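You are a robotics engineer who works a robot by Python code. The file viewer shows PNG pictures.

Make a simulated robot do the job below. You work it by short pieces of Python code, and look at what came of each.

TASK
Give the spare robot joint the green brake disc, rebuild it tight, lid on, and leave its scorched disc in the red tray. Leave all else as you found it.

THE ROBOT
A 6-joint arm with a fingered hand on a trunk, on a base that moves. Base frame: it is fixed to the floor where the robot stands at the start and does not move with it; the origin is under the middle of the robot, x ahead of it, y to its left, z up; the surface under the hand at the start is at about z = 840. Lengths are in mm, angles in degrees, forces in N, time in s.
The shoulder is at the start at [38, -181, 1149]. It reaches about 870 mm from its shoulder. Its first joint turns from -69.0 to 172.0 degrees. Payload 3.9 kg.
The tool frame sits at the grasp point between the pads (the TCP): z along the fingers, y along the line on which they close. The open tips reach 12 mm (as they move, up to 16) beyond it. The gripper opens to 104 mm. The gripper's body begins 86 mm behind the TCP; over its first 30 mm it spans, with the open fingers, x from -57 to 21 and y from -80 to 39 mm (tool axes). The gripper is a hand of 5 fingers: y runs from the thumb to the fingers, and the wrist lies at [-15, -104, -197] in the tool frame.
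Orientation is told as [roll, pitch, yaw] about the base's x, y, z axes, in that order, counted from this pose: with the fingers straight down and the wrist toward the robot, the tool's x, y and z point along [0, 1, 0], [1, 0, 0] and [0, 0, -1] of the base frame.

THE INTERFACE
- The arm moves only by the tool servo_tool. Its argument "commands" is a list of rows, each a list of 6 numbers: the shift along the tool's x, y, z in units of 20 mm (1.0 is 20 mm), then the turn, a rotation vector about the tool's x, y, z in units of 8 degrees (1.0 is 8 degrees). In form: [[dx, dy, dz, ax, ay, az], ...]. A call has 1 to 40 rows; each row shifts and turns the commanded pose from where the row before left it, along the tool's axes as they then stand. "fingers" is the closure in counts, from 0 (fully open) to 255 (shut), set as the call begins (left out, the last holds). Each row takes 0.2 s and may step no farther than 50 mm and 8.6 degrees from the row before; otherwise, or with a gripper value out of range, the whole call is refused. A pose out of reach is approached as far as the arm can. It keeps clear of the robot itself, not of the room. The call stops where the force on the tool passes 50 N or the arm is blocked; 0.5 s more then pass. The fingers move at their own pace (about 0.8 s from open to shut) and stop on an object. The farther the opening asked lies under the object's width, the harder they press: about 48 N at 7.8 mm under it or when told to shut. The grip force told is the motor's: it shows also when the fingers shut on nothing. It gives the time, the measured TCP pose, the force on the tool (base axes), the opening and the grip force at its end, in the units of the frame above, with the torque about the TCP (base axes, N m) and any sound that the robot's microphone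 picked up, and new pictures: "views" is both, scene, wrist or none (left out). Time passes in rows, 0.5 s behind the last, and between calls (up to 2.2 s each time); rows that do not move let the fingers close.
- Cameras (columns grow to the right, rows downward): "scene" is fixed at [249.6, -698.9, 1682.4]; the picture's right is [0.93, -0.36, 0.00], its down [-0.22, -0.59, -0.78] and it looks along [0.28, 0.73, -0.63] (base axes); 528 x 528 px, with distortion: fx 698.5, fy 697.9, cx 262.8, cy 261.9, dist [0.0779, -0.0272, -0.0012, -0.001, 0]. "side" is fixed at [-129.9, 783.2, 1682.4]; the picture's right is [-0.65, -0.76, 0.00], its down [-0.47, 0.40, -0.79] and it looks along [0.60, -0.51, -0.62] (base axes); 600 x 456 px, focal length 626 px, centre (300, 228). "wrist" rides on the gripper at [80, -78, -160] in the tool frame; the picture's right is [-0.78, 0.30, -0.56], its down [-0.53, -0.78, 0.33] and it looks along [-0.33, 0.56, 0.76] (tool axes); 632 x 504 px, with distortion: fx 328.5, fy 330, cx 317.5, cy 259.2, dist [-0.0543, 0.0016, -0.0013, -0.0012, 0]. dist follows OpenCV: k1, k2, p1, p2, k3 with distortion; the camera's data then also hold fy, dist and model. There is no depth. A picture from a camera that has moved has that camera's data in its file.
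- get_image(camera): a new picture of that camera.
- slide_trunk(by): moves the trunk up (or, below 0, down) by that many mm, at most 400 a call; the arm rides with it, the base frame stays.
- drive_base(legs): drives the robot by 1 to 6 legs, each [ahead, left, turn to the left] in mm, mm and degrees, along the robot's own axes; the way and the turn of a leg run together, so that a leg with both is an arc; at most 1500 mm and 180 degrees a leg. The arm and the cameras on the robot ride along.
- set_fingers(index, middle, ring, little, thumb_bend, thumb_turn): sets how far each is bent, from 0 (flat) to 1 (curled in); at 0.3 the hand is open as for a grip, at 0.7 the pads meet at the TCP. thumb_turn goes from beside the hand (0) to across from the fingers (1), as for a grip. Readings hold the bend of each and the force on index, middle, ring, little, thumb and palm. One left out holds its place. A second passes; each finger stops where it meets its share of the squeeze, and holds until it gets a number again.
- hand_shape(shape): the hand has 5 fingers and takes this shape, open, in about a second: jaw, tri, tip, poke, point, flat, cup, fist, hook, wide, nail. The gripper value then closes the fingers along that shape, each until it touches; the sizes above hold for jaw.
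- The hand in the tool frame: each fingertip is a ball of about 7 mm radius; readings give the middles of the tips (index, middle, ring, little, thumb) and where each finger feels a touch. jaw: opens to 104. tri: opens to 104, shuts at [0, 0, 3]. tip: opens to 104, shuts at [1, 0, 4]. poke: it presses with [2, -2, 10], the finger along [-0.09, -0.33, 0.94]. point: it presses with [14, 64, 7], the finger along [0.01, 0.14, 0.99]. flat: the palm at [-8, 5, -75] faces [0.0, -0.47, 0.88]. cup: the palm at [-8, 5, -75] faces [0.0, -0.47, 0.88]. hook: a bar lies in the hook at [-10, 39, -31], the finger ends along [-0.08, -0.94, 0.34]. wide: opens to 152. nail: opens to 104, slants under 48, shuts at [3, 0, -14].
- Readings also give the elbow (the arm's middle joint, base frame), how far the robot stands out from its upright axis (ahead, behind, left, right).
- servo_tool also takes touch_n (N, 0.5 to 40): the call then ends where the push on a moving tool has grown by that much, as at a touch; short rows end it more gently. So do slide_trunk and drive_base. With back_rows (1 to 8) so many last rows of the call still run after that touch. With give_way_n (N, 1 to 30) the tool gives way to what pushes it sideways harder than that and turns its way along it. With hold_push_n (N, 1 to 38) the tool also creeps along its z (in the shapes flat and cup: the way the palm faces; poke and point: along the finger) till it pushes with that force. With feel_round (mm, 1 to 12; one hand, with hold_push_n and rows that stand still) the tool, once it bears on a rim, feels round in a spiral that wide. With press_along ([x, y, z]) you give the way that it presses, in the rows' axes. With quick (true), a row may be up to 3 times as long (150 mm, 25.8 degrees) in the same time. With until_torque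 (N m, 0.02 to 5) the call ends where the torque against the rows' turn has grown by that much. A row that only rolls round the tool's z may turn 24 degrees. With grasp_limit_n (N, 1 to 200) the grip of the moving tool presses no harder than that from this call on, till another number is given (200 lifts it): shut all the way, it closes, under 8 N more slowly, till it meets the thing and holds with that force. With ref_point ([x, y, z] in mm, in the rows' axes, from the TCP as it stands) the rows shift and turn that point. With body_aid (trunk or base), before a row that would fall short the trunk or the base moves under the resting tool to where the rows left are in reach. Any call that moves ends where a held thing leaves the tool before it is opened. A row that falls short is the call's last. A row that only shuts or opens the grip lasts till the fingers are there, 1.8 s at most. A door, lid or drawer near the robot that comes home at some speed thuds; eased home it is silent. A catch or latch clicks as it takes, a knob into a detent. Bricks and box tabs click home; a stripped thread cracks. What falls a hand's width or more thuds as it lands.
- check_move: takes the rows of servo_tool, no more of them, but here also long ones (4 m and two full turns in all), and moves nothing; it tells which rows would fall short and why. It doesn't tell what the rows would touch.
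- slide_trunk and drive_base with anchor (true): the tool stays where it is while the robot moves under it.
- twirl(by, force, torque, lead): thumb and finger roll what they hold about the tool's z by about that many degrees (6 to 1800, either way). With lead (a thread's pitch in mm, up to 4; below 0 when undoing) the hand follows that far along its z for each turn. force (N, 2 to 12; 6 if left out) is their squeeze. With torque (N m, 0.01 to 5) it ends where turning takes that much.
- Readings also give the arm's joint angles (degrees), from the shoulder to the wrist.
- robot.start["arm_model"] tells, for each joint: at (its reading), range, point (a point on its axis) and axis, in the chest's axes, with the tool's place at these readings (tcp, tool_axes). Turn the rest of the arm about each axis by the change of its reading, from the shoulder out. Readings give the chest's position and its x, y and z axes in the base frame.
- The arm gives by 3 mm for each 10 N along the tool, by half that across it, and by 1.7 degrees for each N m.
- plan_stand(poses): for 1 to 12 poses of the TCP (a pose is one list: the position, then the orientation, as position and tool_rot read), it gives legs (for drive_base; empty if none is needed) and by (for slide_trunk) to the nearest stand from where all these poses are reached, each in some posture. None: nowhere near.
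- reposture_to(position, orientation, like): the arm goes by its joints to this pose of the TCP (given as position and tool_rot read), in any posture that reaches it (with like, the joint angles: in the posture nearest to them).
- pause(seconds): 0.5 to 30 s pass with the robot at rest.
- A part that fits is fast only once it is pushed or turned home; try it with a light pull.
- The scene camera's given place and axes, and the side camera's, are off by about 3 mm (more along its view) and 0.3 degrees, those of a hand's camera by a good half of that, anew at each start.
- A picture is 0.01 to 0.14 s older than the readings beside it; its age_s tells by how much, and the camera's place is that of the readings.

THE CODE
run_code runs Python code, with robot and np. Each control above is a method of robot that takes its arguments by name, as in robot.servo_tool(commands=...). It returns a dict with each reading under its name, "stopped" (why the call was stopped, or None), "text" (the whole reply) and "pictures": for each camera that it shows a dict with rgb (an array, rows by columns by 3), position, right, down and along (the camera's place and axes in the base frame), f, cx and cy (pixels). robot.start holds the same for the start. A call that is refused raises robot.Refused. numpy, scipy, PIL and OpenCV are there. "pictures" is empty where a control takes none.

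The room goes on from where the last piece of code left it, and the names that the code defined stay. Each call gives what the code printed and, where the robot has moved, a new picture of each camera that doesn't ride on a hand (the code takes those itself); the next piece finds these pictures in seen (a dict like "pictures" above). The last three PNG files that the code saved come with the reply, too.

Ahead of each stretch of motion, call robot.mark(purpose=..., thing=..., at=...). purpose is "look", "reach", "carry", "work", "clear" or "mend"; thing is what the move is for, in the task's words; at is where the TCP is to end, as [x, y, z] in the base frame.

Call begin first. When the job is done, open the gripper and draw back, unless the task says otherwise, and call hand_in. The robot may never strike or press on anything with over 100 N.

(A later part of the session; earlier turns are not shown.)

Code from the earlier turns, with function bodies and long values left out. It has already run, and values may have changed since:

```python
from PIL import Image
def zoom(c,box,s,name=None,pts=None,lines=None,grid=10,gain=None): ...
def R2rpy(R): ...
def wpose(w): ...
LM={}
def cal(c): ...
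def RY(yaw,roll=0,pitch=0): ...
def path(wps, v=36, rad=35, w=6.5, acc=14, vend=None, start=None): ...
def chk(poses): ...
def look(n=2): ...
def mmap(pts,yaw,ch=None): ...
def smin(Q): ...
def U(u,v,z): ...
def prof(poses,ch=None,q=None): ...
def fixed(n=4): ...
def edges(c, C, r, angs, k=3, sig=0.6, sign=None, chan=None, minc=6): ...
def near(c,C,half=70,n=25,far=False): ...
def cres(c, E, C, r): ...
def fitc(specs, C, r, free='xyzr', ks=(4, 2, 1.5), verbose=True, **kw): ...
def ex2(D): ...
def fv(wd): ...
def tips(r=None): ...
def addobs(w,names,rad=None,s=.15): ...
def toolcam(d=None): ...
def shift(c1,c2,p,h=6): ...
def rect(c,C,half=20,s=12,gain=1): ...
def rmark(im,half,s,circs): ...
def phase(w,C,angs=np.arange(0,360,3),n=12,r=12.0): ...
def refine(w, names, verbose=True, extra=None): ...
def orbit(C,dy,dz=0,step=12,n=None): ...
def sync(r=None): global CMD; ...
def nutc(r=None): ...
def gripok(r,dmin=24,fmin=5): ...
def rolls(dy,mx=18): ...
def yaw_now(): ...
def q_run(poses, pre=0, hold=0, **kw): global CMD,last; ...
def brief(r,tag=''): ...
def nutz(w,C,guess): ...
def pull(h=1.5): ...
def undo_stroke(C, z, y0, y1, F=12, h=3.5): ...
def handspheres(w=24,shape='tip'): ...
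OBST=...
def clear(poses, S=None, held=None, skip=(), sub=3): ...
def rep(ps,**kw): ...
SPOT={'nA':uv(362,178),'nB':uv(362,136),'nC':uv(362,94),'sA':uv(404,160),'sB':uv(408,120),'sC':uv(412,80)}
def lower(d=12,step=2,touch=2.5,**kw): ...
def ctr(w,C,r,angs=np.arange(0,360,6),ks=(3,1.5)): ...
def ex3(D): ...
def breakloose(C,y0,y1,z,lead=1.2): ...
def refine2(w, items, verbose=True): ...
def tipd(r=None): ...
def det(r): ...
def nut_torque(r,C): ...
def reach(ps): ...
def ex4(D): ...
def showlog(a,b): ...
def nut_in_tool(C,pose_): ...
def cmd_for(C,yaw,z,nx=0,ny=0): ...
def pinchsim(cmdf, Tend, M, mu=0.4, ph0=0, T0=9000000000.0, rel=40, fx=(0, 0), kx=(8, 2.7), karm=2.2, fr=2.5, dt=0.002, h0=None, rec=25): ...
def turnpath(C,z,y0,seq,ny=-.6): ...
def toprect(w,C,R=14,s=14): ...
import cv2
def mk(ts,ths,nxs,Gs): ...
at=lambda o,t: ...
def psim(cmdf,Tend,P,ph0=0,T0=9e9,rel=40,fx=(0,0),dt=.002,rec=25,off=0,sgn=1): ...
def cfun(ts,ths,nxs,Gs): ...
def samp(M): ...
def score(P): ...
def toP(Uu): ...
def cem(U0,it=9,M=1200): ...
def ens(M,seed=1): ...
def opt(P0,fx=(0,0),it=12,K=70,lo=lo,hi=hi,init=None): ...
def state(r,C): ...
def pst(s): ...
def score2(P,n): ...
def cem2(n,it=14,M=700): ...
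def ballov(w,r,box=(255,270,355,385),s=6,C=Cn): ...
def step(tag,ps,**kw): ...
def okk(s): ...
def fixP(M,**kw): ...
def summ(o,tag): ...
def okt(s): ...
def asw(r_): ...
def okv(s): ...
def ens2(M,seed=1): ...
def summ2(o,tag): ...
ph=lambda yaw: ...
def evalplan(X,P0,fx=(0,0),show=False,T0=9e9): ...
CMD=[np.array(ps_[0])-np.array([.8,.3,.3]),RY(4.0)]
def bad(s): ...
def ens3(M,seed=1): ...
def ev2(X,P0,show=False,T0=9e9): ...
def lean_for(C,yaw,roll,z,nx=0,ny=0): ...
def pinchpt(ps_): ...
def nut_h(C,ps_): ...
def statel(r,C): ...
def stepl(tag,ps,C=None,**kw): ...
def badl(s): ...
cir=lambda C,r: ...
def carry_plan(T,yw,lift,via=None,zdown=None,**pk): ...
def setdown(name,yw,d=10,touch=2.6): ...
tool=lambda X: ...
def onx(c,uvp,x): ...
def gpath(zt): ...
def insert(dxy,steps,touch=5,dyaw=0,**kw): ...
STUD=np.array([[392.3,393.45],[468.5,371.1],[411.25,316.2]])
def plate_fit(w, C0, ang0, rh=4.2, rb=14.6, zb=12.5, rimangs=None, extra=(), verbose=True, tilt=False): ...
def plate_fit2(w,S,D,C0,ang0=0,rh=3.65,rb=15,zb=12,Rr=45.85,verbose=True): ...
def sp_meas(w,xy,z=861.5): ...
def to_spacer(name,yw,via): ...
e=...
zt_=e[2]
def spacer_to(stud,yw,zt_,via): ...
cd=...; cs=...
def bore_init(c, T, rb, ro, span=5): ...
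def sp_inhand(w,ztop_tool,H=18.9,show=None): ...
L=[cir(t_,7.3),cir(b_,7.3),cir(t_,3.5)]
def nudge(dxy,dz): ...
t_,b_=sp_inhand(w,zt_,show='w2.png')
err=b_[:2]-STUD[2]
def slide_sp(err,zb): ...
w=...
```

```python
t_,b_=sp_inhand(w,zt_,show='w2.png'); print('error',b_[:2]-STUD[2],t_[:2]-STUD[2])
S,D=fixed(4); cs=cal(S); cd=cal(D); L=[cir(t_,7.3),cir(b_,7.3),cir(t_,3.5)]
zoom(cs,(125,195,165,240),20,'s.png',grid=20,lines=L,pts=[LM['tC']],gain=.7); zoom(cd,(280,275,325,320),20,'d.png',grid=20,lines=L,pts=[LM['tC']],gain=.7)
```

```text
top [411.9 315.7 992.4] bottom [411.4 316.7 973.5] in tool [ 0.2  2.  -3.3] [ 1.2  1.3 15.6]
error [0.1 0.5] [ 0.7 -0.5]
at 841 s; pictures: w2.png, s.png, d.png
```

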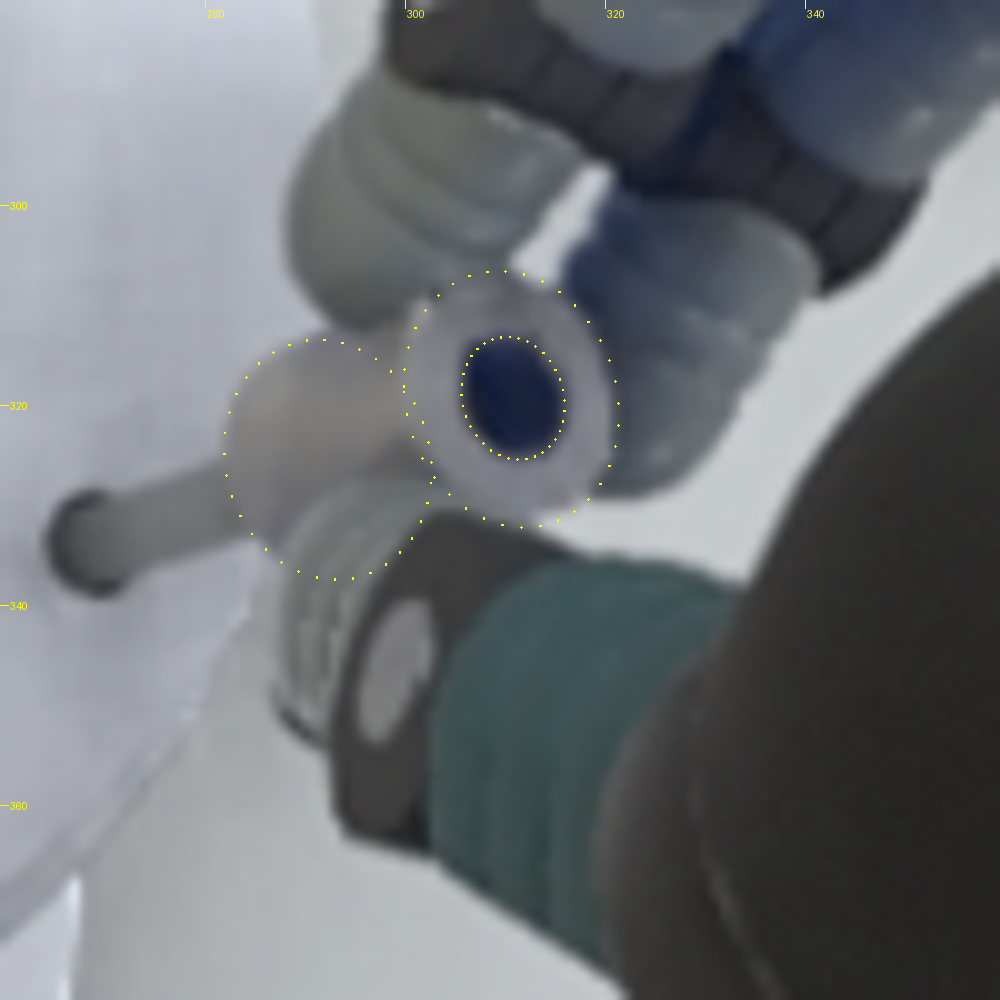

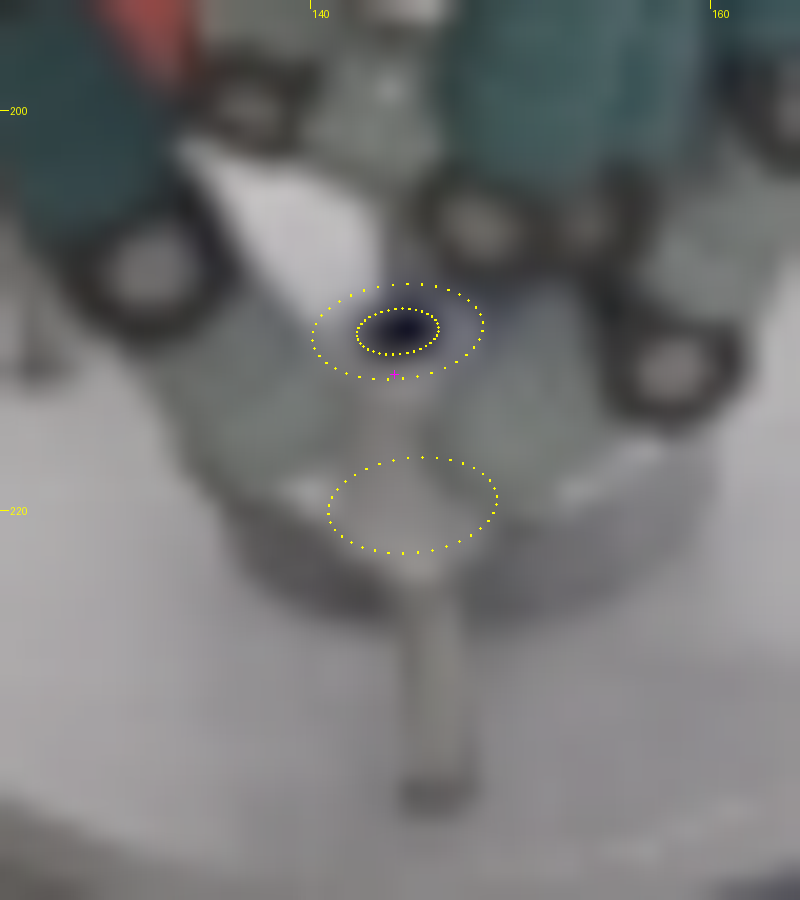

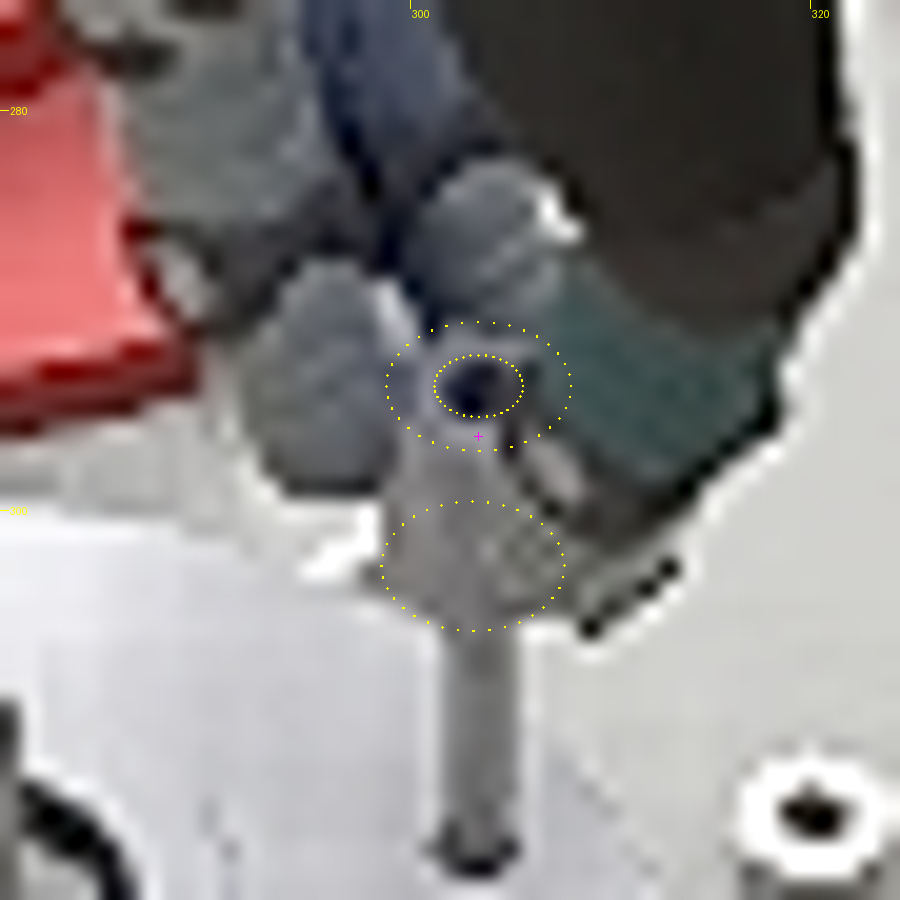

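```python
CMD[0]=w['pose'][0].copy(); CMD[1]=RY(-5.8)
r,pxy=insert(np.array([-.9,.4]),[2,3.5,5,5,5,4,3,2,1.3,1.3,1.3,1.3,1.3],touch=5.5,fingers=255,grasp_limit_n=6)
w=look(3); refine(w,['s-+','s--','s++','s+-','tA','tB']); zoom(w,(230,260,370,400),7,'w2.png',grid=20,gain=.7)
```

```text
STOP stopped in row 13: the force on the tool changed by as much as was asked; the commanded pose now lies on the row's line, as far along as the tool got
insert t844.3 p[409.5, 314.2, 957.9] yaw-6.0 F[-0.9, 1.6, 1.8] Mz0.0 ff3.7,5.5 i[ 8.2 11.5  4.1] th[ -0.7 -10.8   3.9] 
   d 22.3 w 6.7 g 5.9 [[4.8, 6.4, 4.1], [-4.8, 6.5, 7.4], None, None, [-0.7, -5.1, 3.4]] F [-0.9, 1.6, 1.8] M [0.0, -0.02, 0.0] stopped in row 13: the force on the tool changed by as much as was asked; the commanded pose now lies on the row's line, as far along as the tool got
  refine n 3 d [ 0.1  0.4  0.5  0.  -0.   0.1] res 0.7645806825679102 pose [409.4 315.4 958.5] [-0.2 -0.2 -5.9]
at 844 s; pictures: scene, side, w2.png
```

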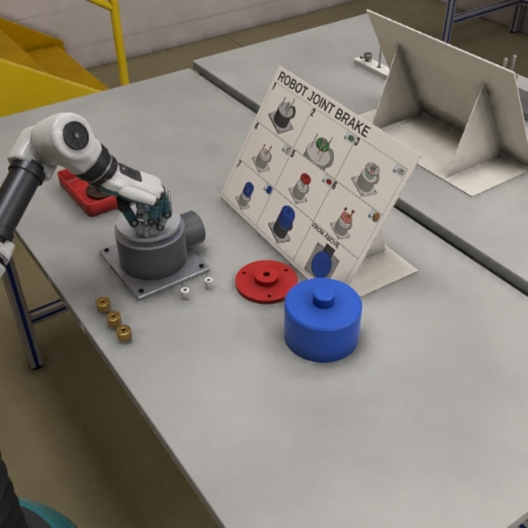

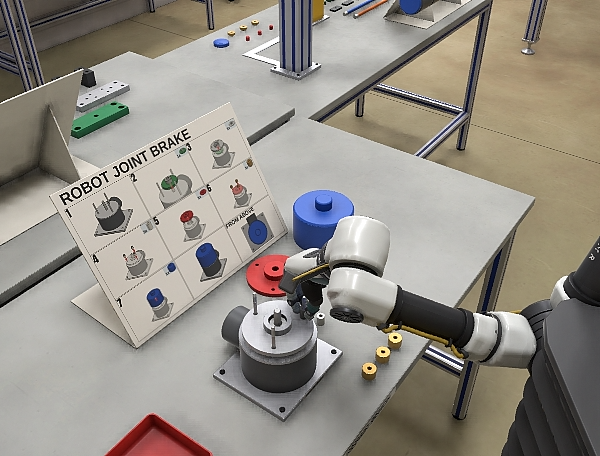

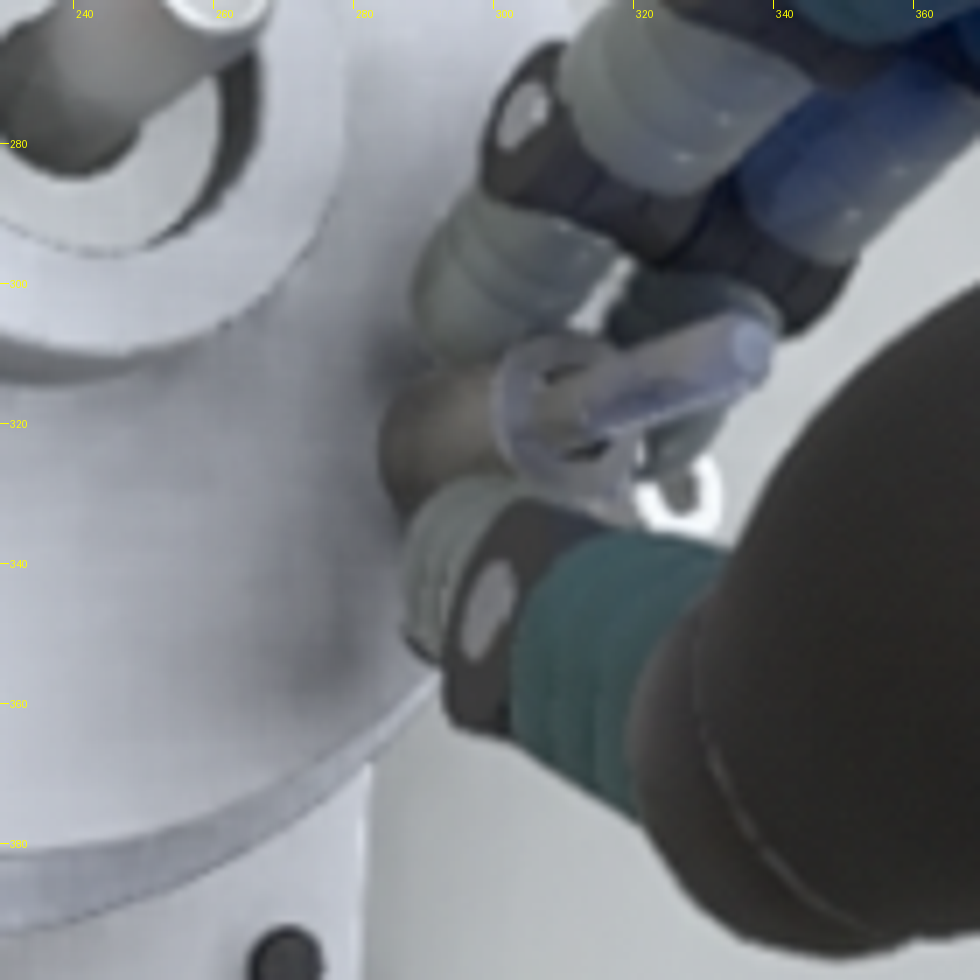

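```python
OBST['spC']=(*STUD[2],8,963)
def to_spacer(name,yw,via,skip=(),pre=1):
    xy=SPOT[name+'m']; g=cmd_for(xy,yw,860.5,.2,1.8); up=(g[0]+[0,0,22],g[1])
    ps=path(via+[(up[0]+[0,0,25],yw),up],rad=[13]*(len(via)-1)+[40,14],w=7.5,vend=4)
    ok=reach(ps); pr=rep(ps,S=handspheres(27,'tri'),skip=('p'+name,'grey','ghub')+skip); print(pr[:,:3].tolist())
    if not(ok[0] and pr[:,4].min()>25): print(ok); return None
    robot.mark(purpose='reach',thing='next spacer to go back',at=[float(x) for x in g[0]])
    r=q_run(ps,pre=pre,hold=1,fingers=fv(27)); brief(r,'over')
    w=look(2); P_=wpose(w); m=sp_meas(w,xy); CMD[0]=P_[0].copy(); g=cmd_for(m,yw,860.5,.2,1.8); print('  seen',m,'move',g[0]-CMD[0])
    r=q_run(path([g],v=10,acc=6,vend=3),hold=1); brief(r,'down')
    w=look(2); P_=wpose(w); m=sp_meas(w,m); e=(np.r_[m,861.5]-P_[0])@P_[1]; print('  in tool',e)
    return w,e
CMD[0]=w['pose'][0].copy(); CMD[1]=RY(-5.9); p0=CMD[0].copy()
res=to_spacer('sA',54,[(p0+[0,0,66],None),(U(494,135,1012),22)],skip=('spC',))
if res:
    w,e=res; zoom(w,(250,260,380,390),6,'w1.png',grid=20); zt_=e[2]
    if np.linalg.norm(e[:2]-[.2,1.8])<2.2:
        del OBST['psA']
        w=spacer_to(STUD[0],52,zt_,[(U(500,150,1024),53)])
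        if w:
            t_,b_=sp_inhand(w,zt_,show='w2.png'); err=b_[:2]-STUD[0]; print('error',err,t_[:2]-STUD[0])
            S,D=fixed(4); cs=cal(S); cd=cal(D); L=[cir(t_,7.3),cir(b_,7.3),cir(t_,3.5)]
            zoom(cd,(250,295,295,345),18,'d.png',grid=20,lines=L,pts=[LM['tA']],gain=.7)
```

```text
rows 14 margin 13.0 smin 51.0 dq 11.0 [(9.6, 'stC', [409.0, 315.0, 990.0]), (18.9, 'housing', [451.0, 238.0, 890.0]), (20.7, 'psB', [451.0, 238.0, 882.0]), (25.7, 'shaft', [409.0, 315.0, 962.0])]
[[409.0, 315.0, 968.0], [409.0, 315.0, 990.0], [412.0, 312.0, 1022.0], [421.0, 294.0, 1021.0], [431.0, 278.0, 1017.0], [439.0, 263.0, 1011.0], [445.0, 252.0, 999.0], [449.0, 246.0, 982.0], [450.0, 243.0, 959.0], [450.0, 241.0, 936.0], [451.0, 239.0, 917.0], [451.0, 238.0, 898.0], [451.0, 238.0, 886.0], [451.0, 238.0, 882.0]]
over t848.9 p[451.6, 237.2, 881.2] yaw53.8 F[0.7, -0.3, -0.5] Mz0.01 ff0.1,0.0 i[ 9.1 20.5  4.9] th[  0.1 -20.9   3.5] 
  seen [452.9 239.4] move [  0.6   1.  -19.8]
down t850.0 p[452.8, 238.6, 861.0] yaw53.8 F[0.5, 0.3, -0.3] Mz0.0 ff0.0,0.0 i[ 9.1 20.5  4.9] th[  0.1 -20.9   3.5] 
  in tool [ 0.5  0.1 -1.3]
grip t851.6 p[452.9, 238.7, 861.0] yaw53.8 F[-0.22, 0.06, 0.0] Mz0.01 ff2.7,5.7 i[ 9.3 10.8  2.5] th[  0.9 -11.2   2.6] 
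   d 22.0 w 8.3 g 6.7 [[5.2, 6.6, 3.2], [-5.8, 6.0, 4.3], None, None, [-0.1, -4.9, 3.0]] F [-0.3, -0.4, 0.1] M [0.0, 0.0, 0.01] None
  top [450.9 240.  861.5] bottom [450.5 240.  842.6] in tool [ 1.5  0.7 -1.3] [ 1.9  0.4 17.6]
rows 11 margin 19.0 smin 42.0 dq 14.0 [(4.8, 'stA', [394.0, 392.0, 1010.0]), (18.9, 'psB', [452.0, 239.0, 871.0]), (20.1, 'housing', [452.0, 239.0, 894.0]), (20.2, 'stC', [431.0, 307.0, 1025.0])]
over t854.7 p[395.3, 394.3, 1011.9] yaw52.2 F[0.05, -0.19, -0.08] Mz0.01 ff2.7,5.9 i[ 9.1 10.9  3.8] th[  0.1 -10.9   1.8] 
   d 21.8 w 7.5 g 7.4 [[4.7, 7.2, 3.8], [-4.6, 6.5, 4.2], None, None, [0.8, -5.8, 3.0]] F [-0.7, 0.2, -0.5] M [0.0, 0.01, 0.01] None
  refine n 2 d [-0.5 -0.2 -0.2 -0.   0.  -0. ] res 0.26634801016655274 pose [ 394.5  393.8 1012.1] [ 0.1  0.2 52.1]
  top [ 394.4  395.2 1013.4] bottom [393.3 395.1 994.5] in tool [ 0.9  1.  -1.3] [ 1.7  0.4 17.6]
error [1.  1.6] [2.1 1.7]
at 855 s; pictures: scene, side, w1.png, w2.png, d.png
```

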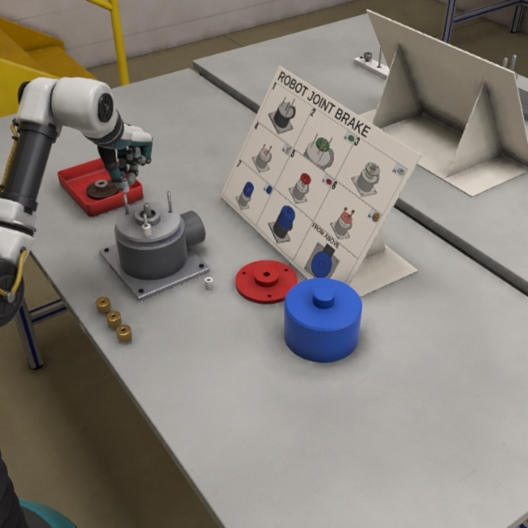

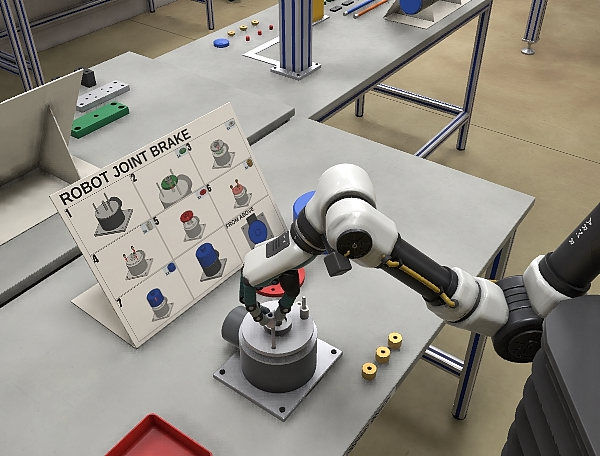

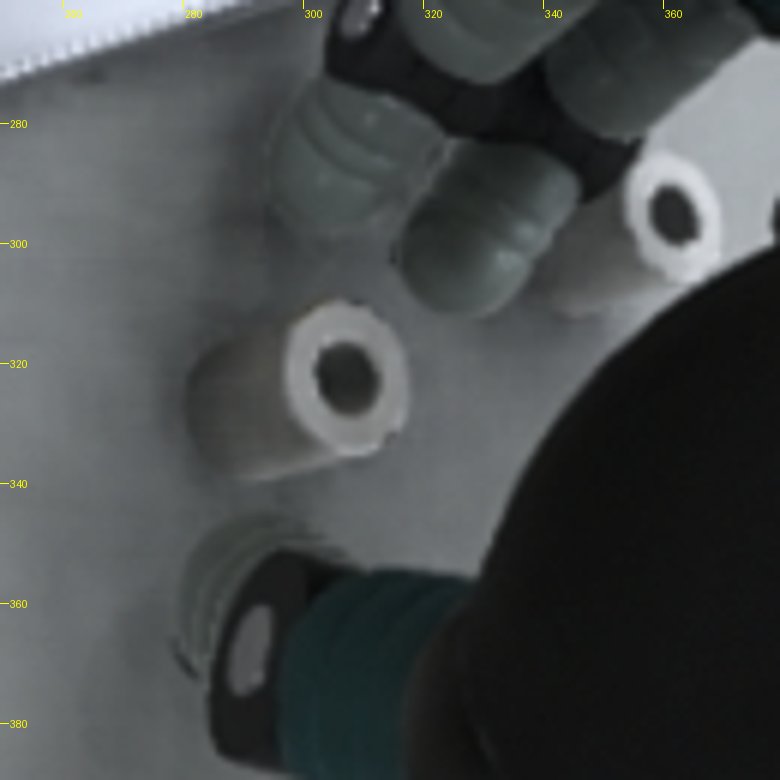

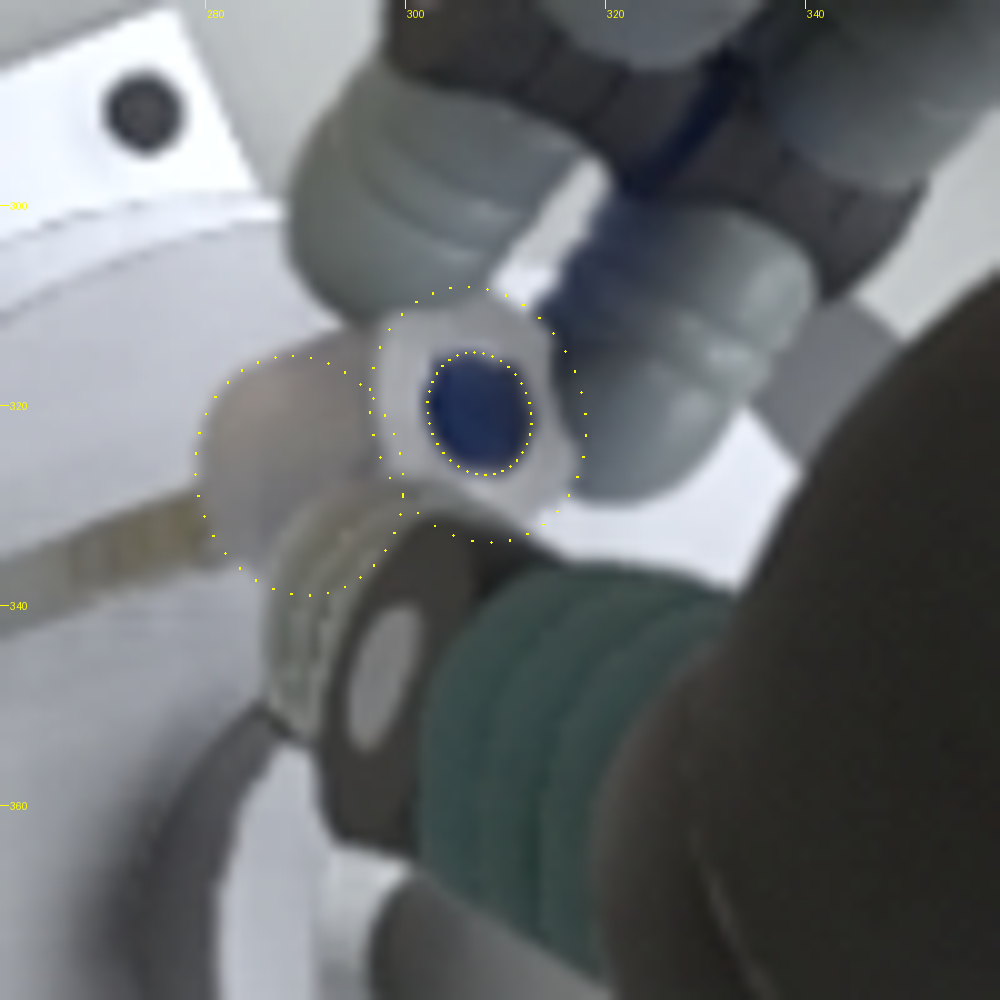

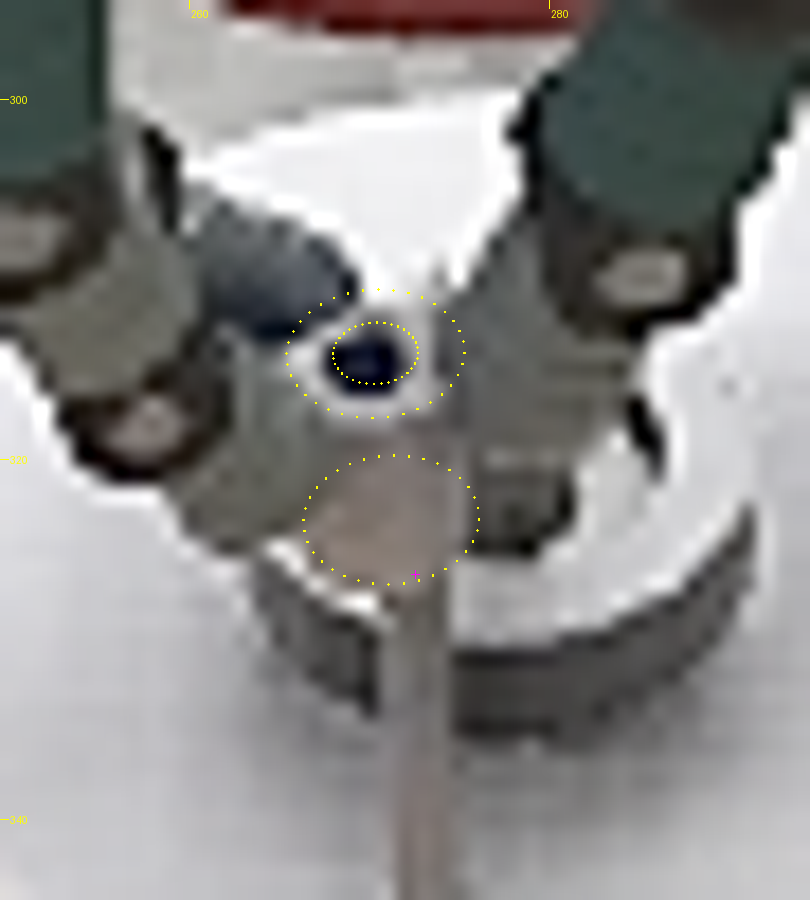

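```python
w=nudge(-err-[.1,.3],4)
t_,b_=sp_inhand(w,zt_,show='w1.png'); err=b_[:2]-STUD[0]+[.1,.2]; print('error',err)
def slide_sp(err,zb):
    d=zb-942.3; n=int((d-14-7)//5); rest=d-14-5*n
    return insert(-err*.8,[1.5,2,3,3.5,4]+[5]*n+[rest*.55,rest*.3,rest*.15+.6,1.3,1.3,1.3,1.3],touch=5,fingers=255,grasp_limit_n=6.5)
if np.linalg.norm(err)<1.6:
    r,pxy=slide_sp(err,b_[2])
    w=look(3); refine(w,['s-+','s--','s++','s+-','tC']); zoom(w,(230,260,370,400),7,'w2.png',grid=20,gain=.7)
```

```text
nudge t855.2 p[393.5, 390.8, 1006.6] yaw52.2 F[-0.3, 0.4, -0.8] Mz0.03 ff2.8,5.9 i[ 9.1 10.9  3.8] th[  0.1 -10.9   1.8] 
  refine n 2 d [ 0.2  0.8  0.3  0.  -0.  -0. ] res 0.5810651180595983 pose [ 393.6  391.6 1007.3] [ 0.1  0.2 52.2]
  top [ 393.5  393.1 1008.6] bottom [392.5 393.1 989.7] in tool [ 1.   1.2 -1.3] [ 1.8  0.7 17.6]
error [ 0.3 -0.1]
  STOP stopped in row 15: the force on the tool changed by as much as was asked; the commanded pose now lies on the row's line, as far along as the tool got
insert t858.7 p[393.1, 391.1, 961.6] yaw52.2 F[0.3, -0.6, 1.4] Mz0.02 ff3.5,5.6 i[ 9.1 10.9  3.8] th[  0.1 -10.9   1.8] 
   d 21.8 w 6.5 g 6.3 [[5.2, 7.4, 4.0], [-4.9, 5.2, 4.5], None, None, [-0.3, -6.3, 2.4]] F [0.3, -0.6, 1.4] M [0.02, -0.02, 0.02] stopped in row 15: the force on the tool changed by as much as was asked; the commanded pose now lies on the row's line, as far along as the tool got
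  refine n 1 d [-0.1  0.  -0.   0.   0.  -0. ] res 0.03833758537552967 pose [392.7 391.  961.7] [ 0.1  0.2 52.2]
at 859 s; pictures: scene, side, w1.png, w2.png
```

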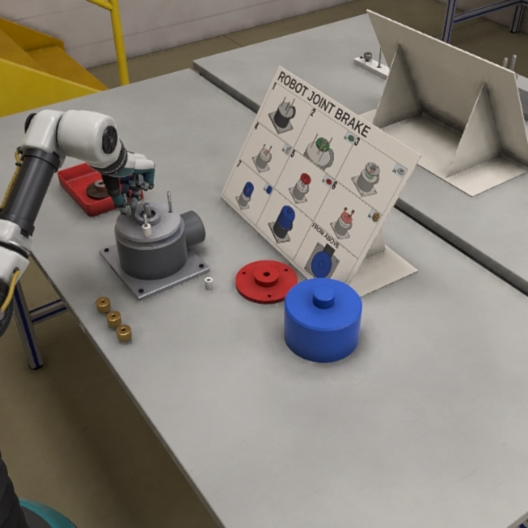

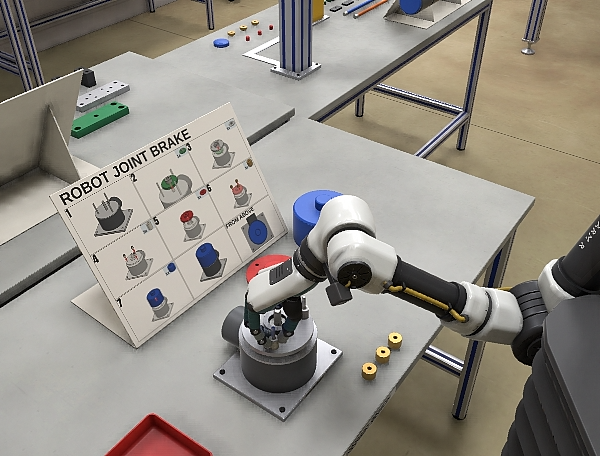

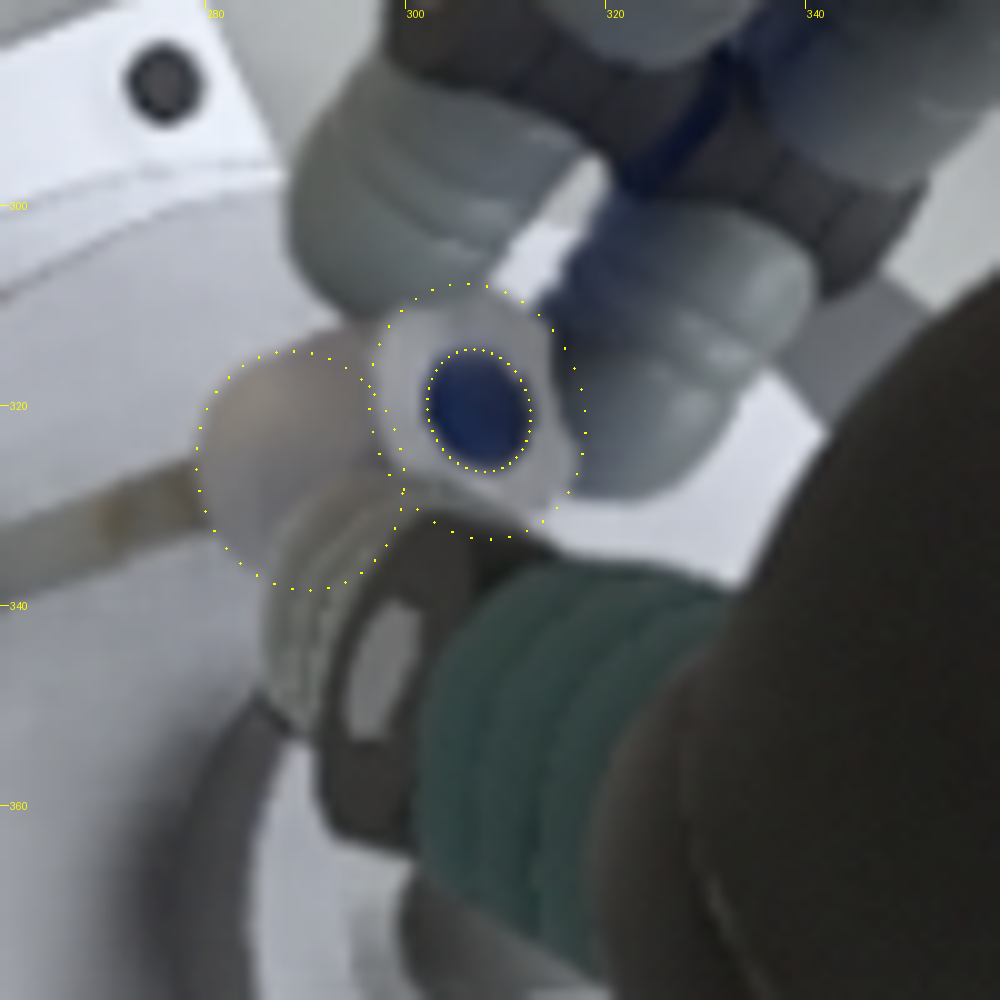

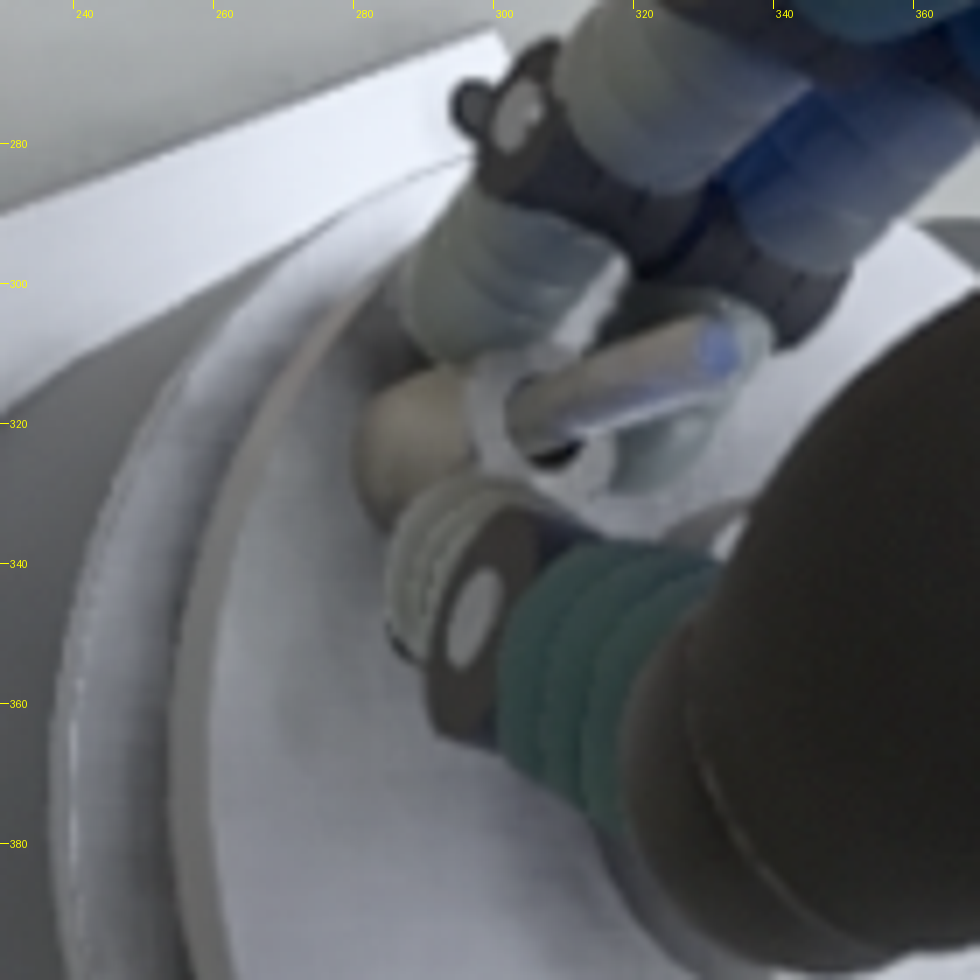

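```python
OBST['spA']=(*STUD[0],8,963)
CMD[0]=w['pose'][0].copy(); CMD[1]=RY(52.2); p0=CMD[0].copy()
res=to_spacer('sB',60,[(p0+[0,0,62],None),(U(538,142,1020),57)],skip=('spA',))
if res:
    w,e=res; zoom(w,(250,260,380,390),6,'w1.png',grid=20); zt_=e[2]
    if np.linalg.norm(e[:2]-[.2,1.4])<2.4:
        del OBST['psB']
        w=spacer_to(STUD[1],82,zt_,[(U(548,150,1020),68)])
        if w:
            t_,b_=sp_inhand(w,zt_,show='w2.png'); err=b_[:2]-STUD[1]; print('error',err,t_[:2]-STUD[1])
            S,D=fixed(4); cs=cal(S); cd=cal(D); L=[cir(t_,7.3),cir(b_,7.3),cir(t_,3.5)]
            zoom(cd,(230,260,275,310),18,'d.png',grid=20,lines=L,pts=[LM['tB']],gain=.7)
```

```text
rows 13 margin 20.0 smin 51.0 dq 12.0 [(9.5, 'stA', [393.0, 391.0, 987.0]), (24.6, 'stC', [435.0, 336.0, 1022.0]), (26.9, 'housing', [393.0, 391.0, 965.0]), (29.2, 'shaft', [393.0, 391.0, 965.0])]
[[393.0, 391.0, 971.0], [393.0, 391.0, 994.0], [399.0, 382.0, 1023.0], [421.0, 355.0, 1023.0], [442.0, 327.0, 1022.0], [463.0, 299.0, 1021.0], [483.0, 273.0, 1011.0], [493.0, 260.0, 981.0], [496.0, 255.0, 947.0], [498.0, 251.0, 919.0], [499.0, 250.0, 898.0], [499.0, 250.0, 886.0], [499.0, 250.0, 882.0]]
over t862.9 p[499.1, 249.3, 881.8] yaw59.6 F[-0.3, 0.5, -0.2] Mz-0.01 ff0.0,0.0 i[ 8.9 20.7  4.4] th[  1.4 -21.5   2.8] 
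  seen [500.7 250.9] move [  1.1  -0.5 -21.3]
down t864.1 p[498.6, 246.9, 861.3] yaw59.6 F[-0.3, -0.4, -1.9] Mz0.05 ff0.0,0.1 i[ 8.9 20.7  4.4] th[  1.4 -21.5   2.8] 
  in tool [0.3 3.1 0.3]
grip t866.1 p[498.6, 246.9, 861.4] yaw59.6 F[0.23, 0.01, 0.07] Mz-0.02 ff4.0,7.3 i[9.2 8.4 3.9] th[  0.2 -12.2   3.2] 
   d 20.6 w 7.0 g 9.1 [[6.1, 4.9, 3.7], [-5.4, 5.6, 2.7], None, None, [-0.6, -5.5, 3.2]] F [-0.3, -0.6, 0.0] M [0.0, -0.01, -0.02] None
  top [500.2 248.1 861.6] bottom [499.  248.  842.7] in tool [-1.1  0.9  0.2] [-0.1  0.2 19.2]
rows 10 margin 26.0 smin 58.0 dq 8.0 [(5.9, 'stB', [468.0, 371.0, 1011.0]), (32.5, 'shaft', [468.0, 371.0, 1025.0]), (33.1, 'red', [499.0, 248.0, 873.0]), (37.8, 'boss', [499.0, 248.0, 873.0])]
over t869.6 p[469.0, 371.6, 1011.4] yaw81.6 F[-0.16, -0.03, 0.03] Mz0.04 ff4.1,7.5 i[9.2 8.4 3.9] th[  0.6 -12.1   2.4] 
   d 20.5 w 7.7 g 9.1 [[4.5, 4.8, 3.6], [-6.1, 5.4, 2.8], None, None, [-0.8, -5.7, 2.2]] F [0.2, -0.6, 0.5] M [0.03, -0.02, 0.04] None
  refine n 3 d [ 0.1  0.8  0.1  0.  -0.   0. ] res 1.0055353862146887 pose [ 468.7  372.2 1011.7] [ 0.1  0.2 81.6]
  top [ 470.1  373.2 1011.4] bottom [469.  372.5 992.5] in tool [-1.2  1.1  0.2] [-0.3  0.4 19.2]
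error [0.5 1.4] [1.6 2.1]
at 870 s; pictures: scene, side, w1.png, w2.png, d.png
```

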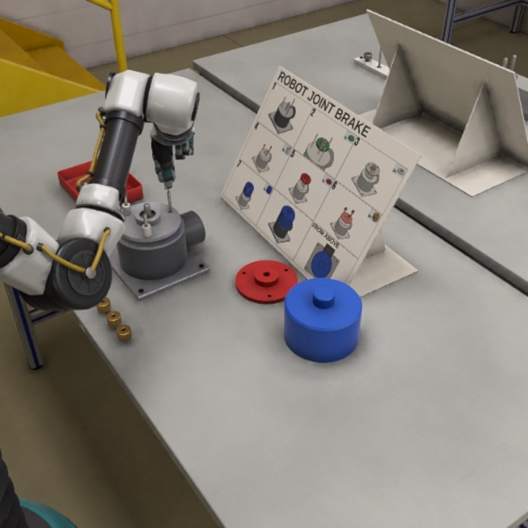

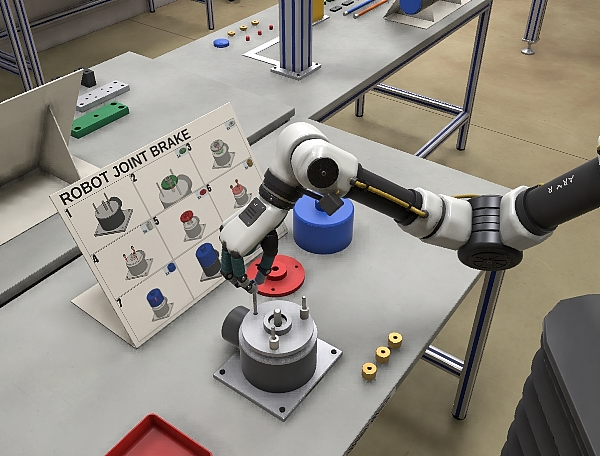

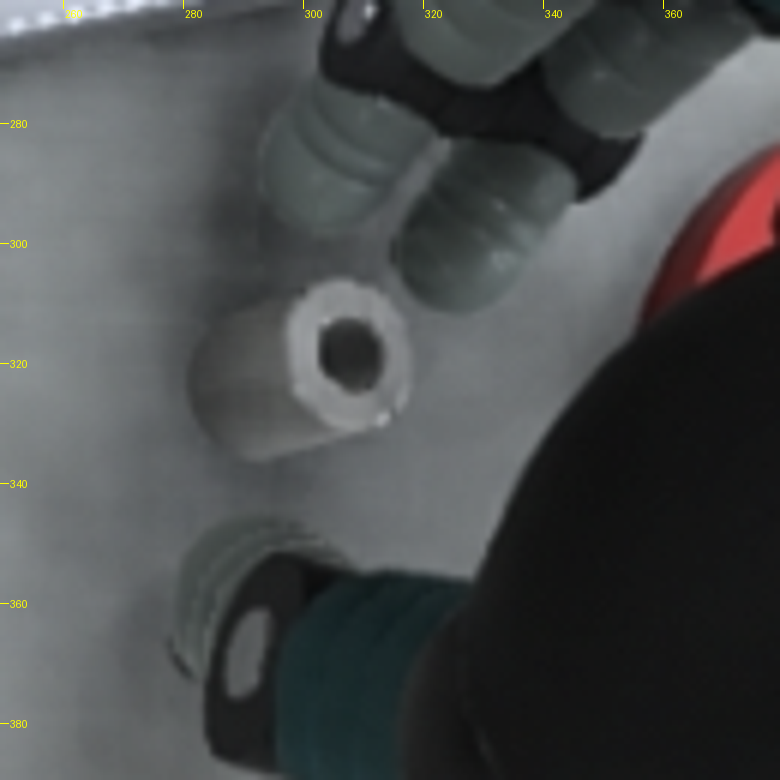

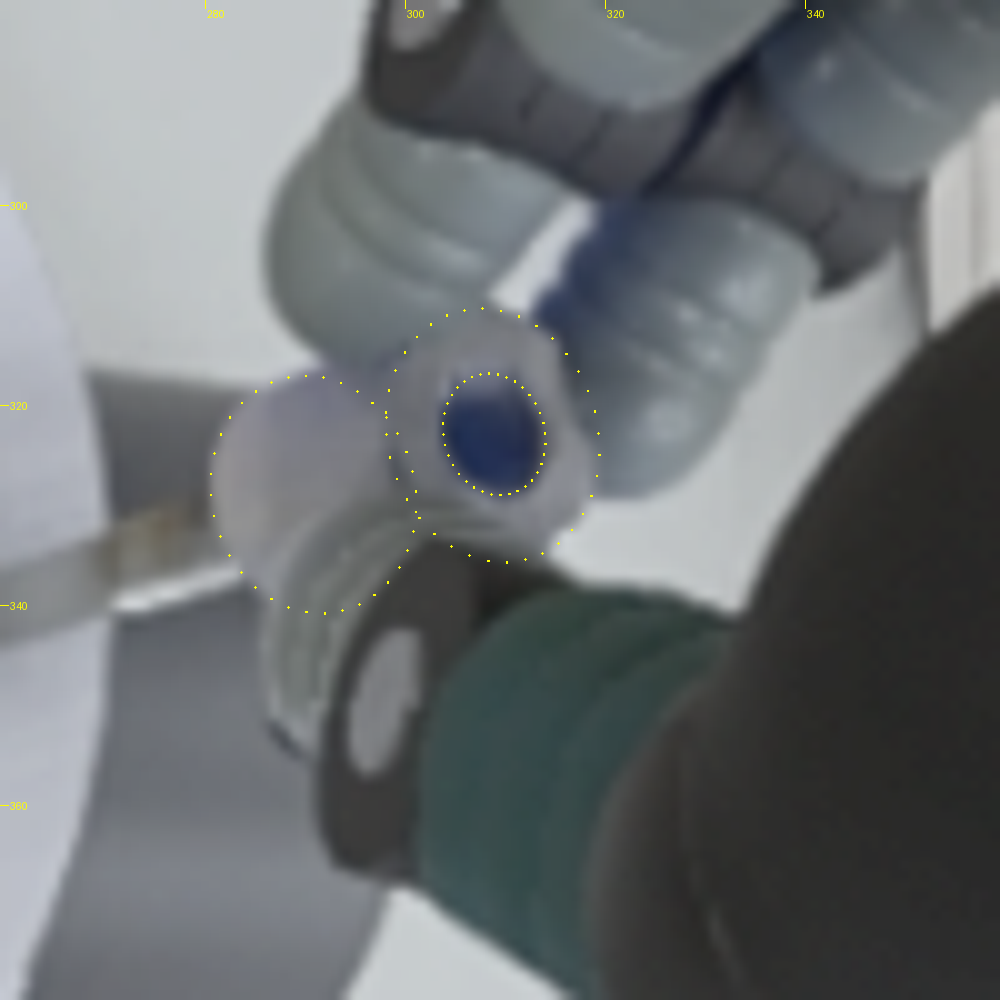

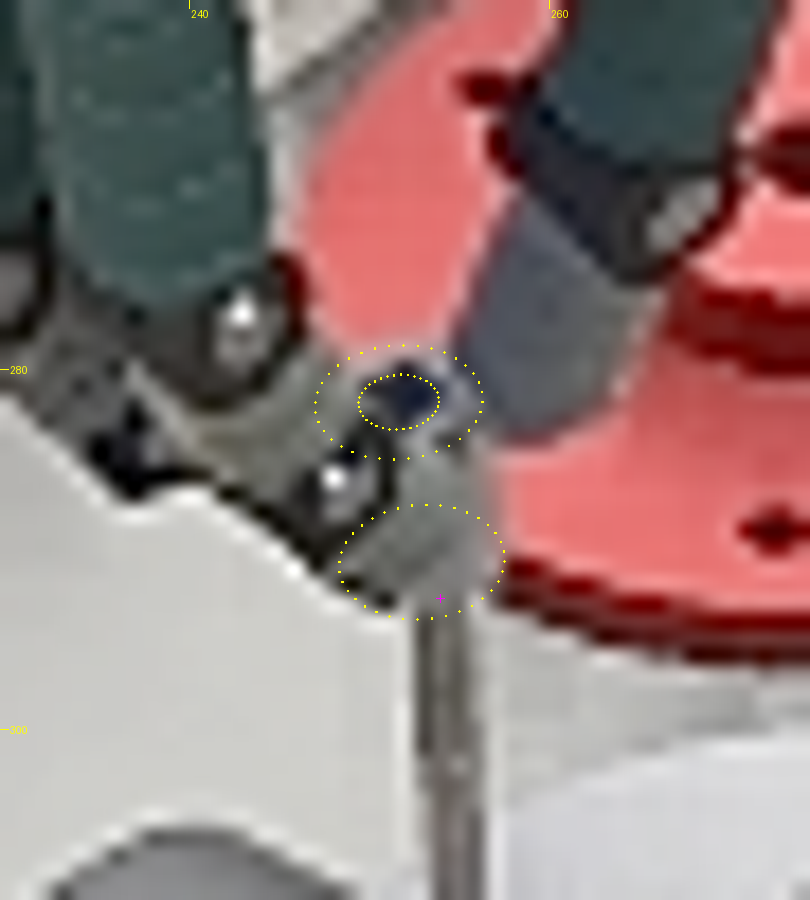

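```python
w=nudge(-err+[0,.3],2.5)
t_,b_=sp_inhand(w,zt_,show='w1.png'); err=b_[:2]-STUD[1]-[0,.2]; print('error',err)
if np.linalg.norm(err)<1.6:
    r,pxy=slide_sp(err,b_[2])
    w=look(3); refine(w,['s-+','s--','s++','s+-','tA','tC']); zoom(w,(230,260,370,400),7,'w2.png',grid=20,gain=.7)
```

```text
nudge t870.1 p[469.6, 370.1, 1009.9] yaw81.6 F[-0.5, 0.0, -0.6] Mz0.0 ff4.2,7.5 i[9.2 8.4 3.9] th[  0.6 -12.1   2.4] 
  refine n 3 d [-0.5  0.6 -0.2  0.  -0.   0. ] res 0.9598350820894552 pose [ 469.   370.4 1009.6] [ 0.2  0.2 81.6]
  top [ 470.3  371.3 1009.4] bottom [469.2 370.7 990.5] in tool [-1.2  1.1  0.2] [-0.3  0.4 19.2]
error [ 0.7 -0.6]
  STOP stopped in row 15: the force on the tool changed by as much as was asked; the commanded pose now lies on the row's line, as far along as the tool got
insert t873.7 p[470.1, 370.5, 960.9] yaw81.6 F[-0.3, 0.4, 2.5] Mz0.03 ff3.5,6.0 i[9.2 8.4 3.9] th[ -0.3 -12.2   3.2] 
   d 20.6 w 7.0 g 6.5 [[4.5, 5.5, 3.8], [-4.6, 5.1, 3.6], None, None, [0.8, -6.4, 2.9]] F [-0.3, 0.4, 2.5] M [0.01, 0.01, 0.03] stopped in row 15: the force on the tool changed by as much as was asked; the commanded pose now lies on the row's line, as far along as the tool got
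  refine n 3 d [-1.2  0.7  0.1  0.   0.   0. ] res 1.0353993223027658 pose [468.7 370.7 960.7] [ 0.2  0.2 81.6]
at 874 s; pictures: scene, side, w1.png, w2.png
```

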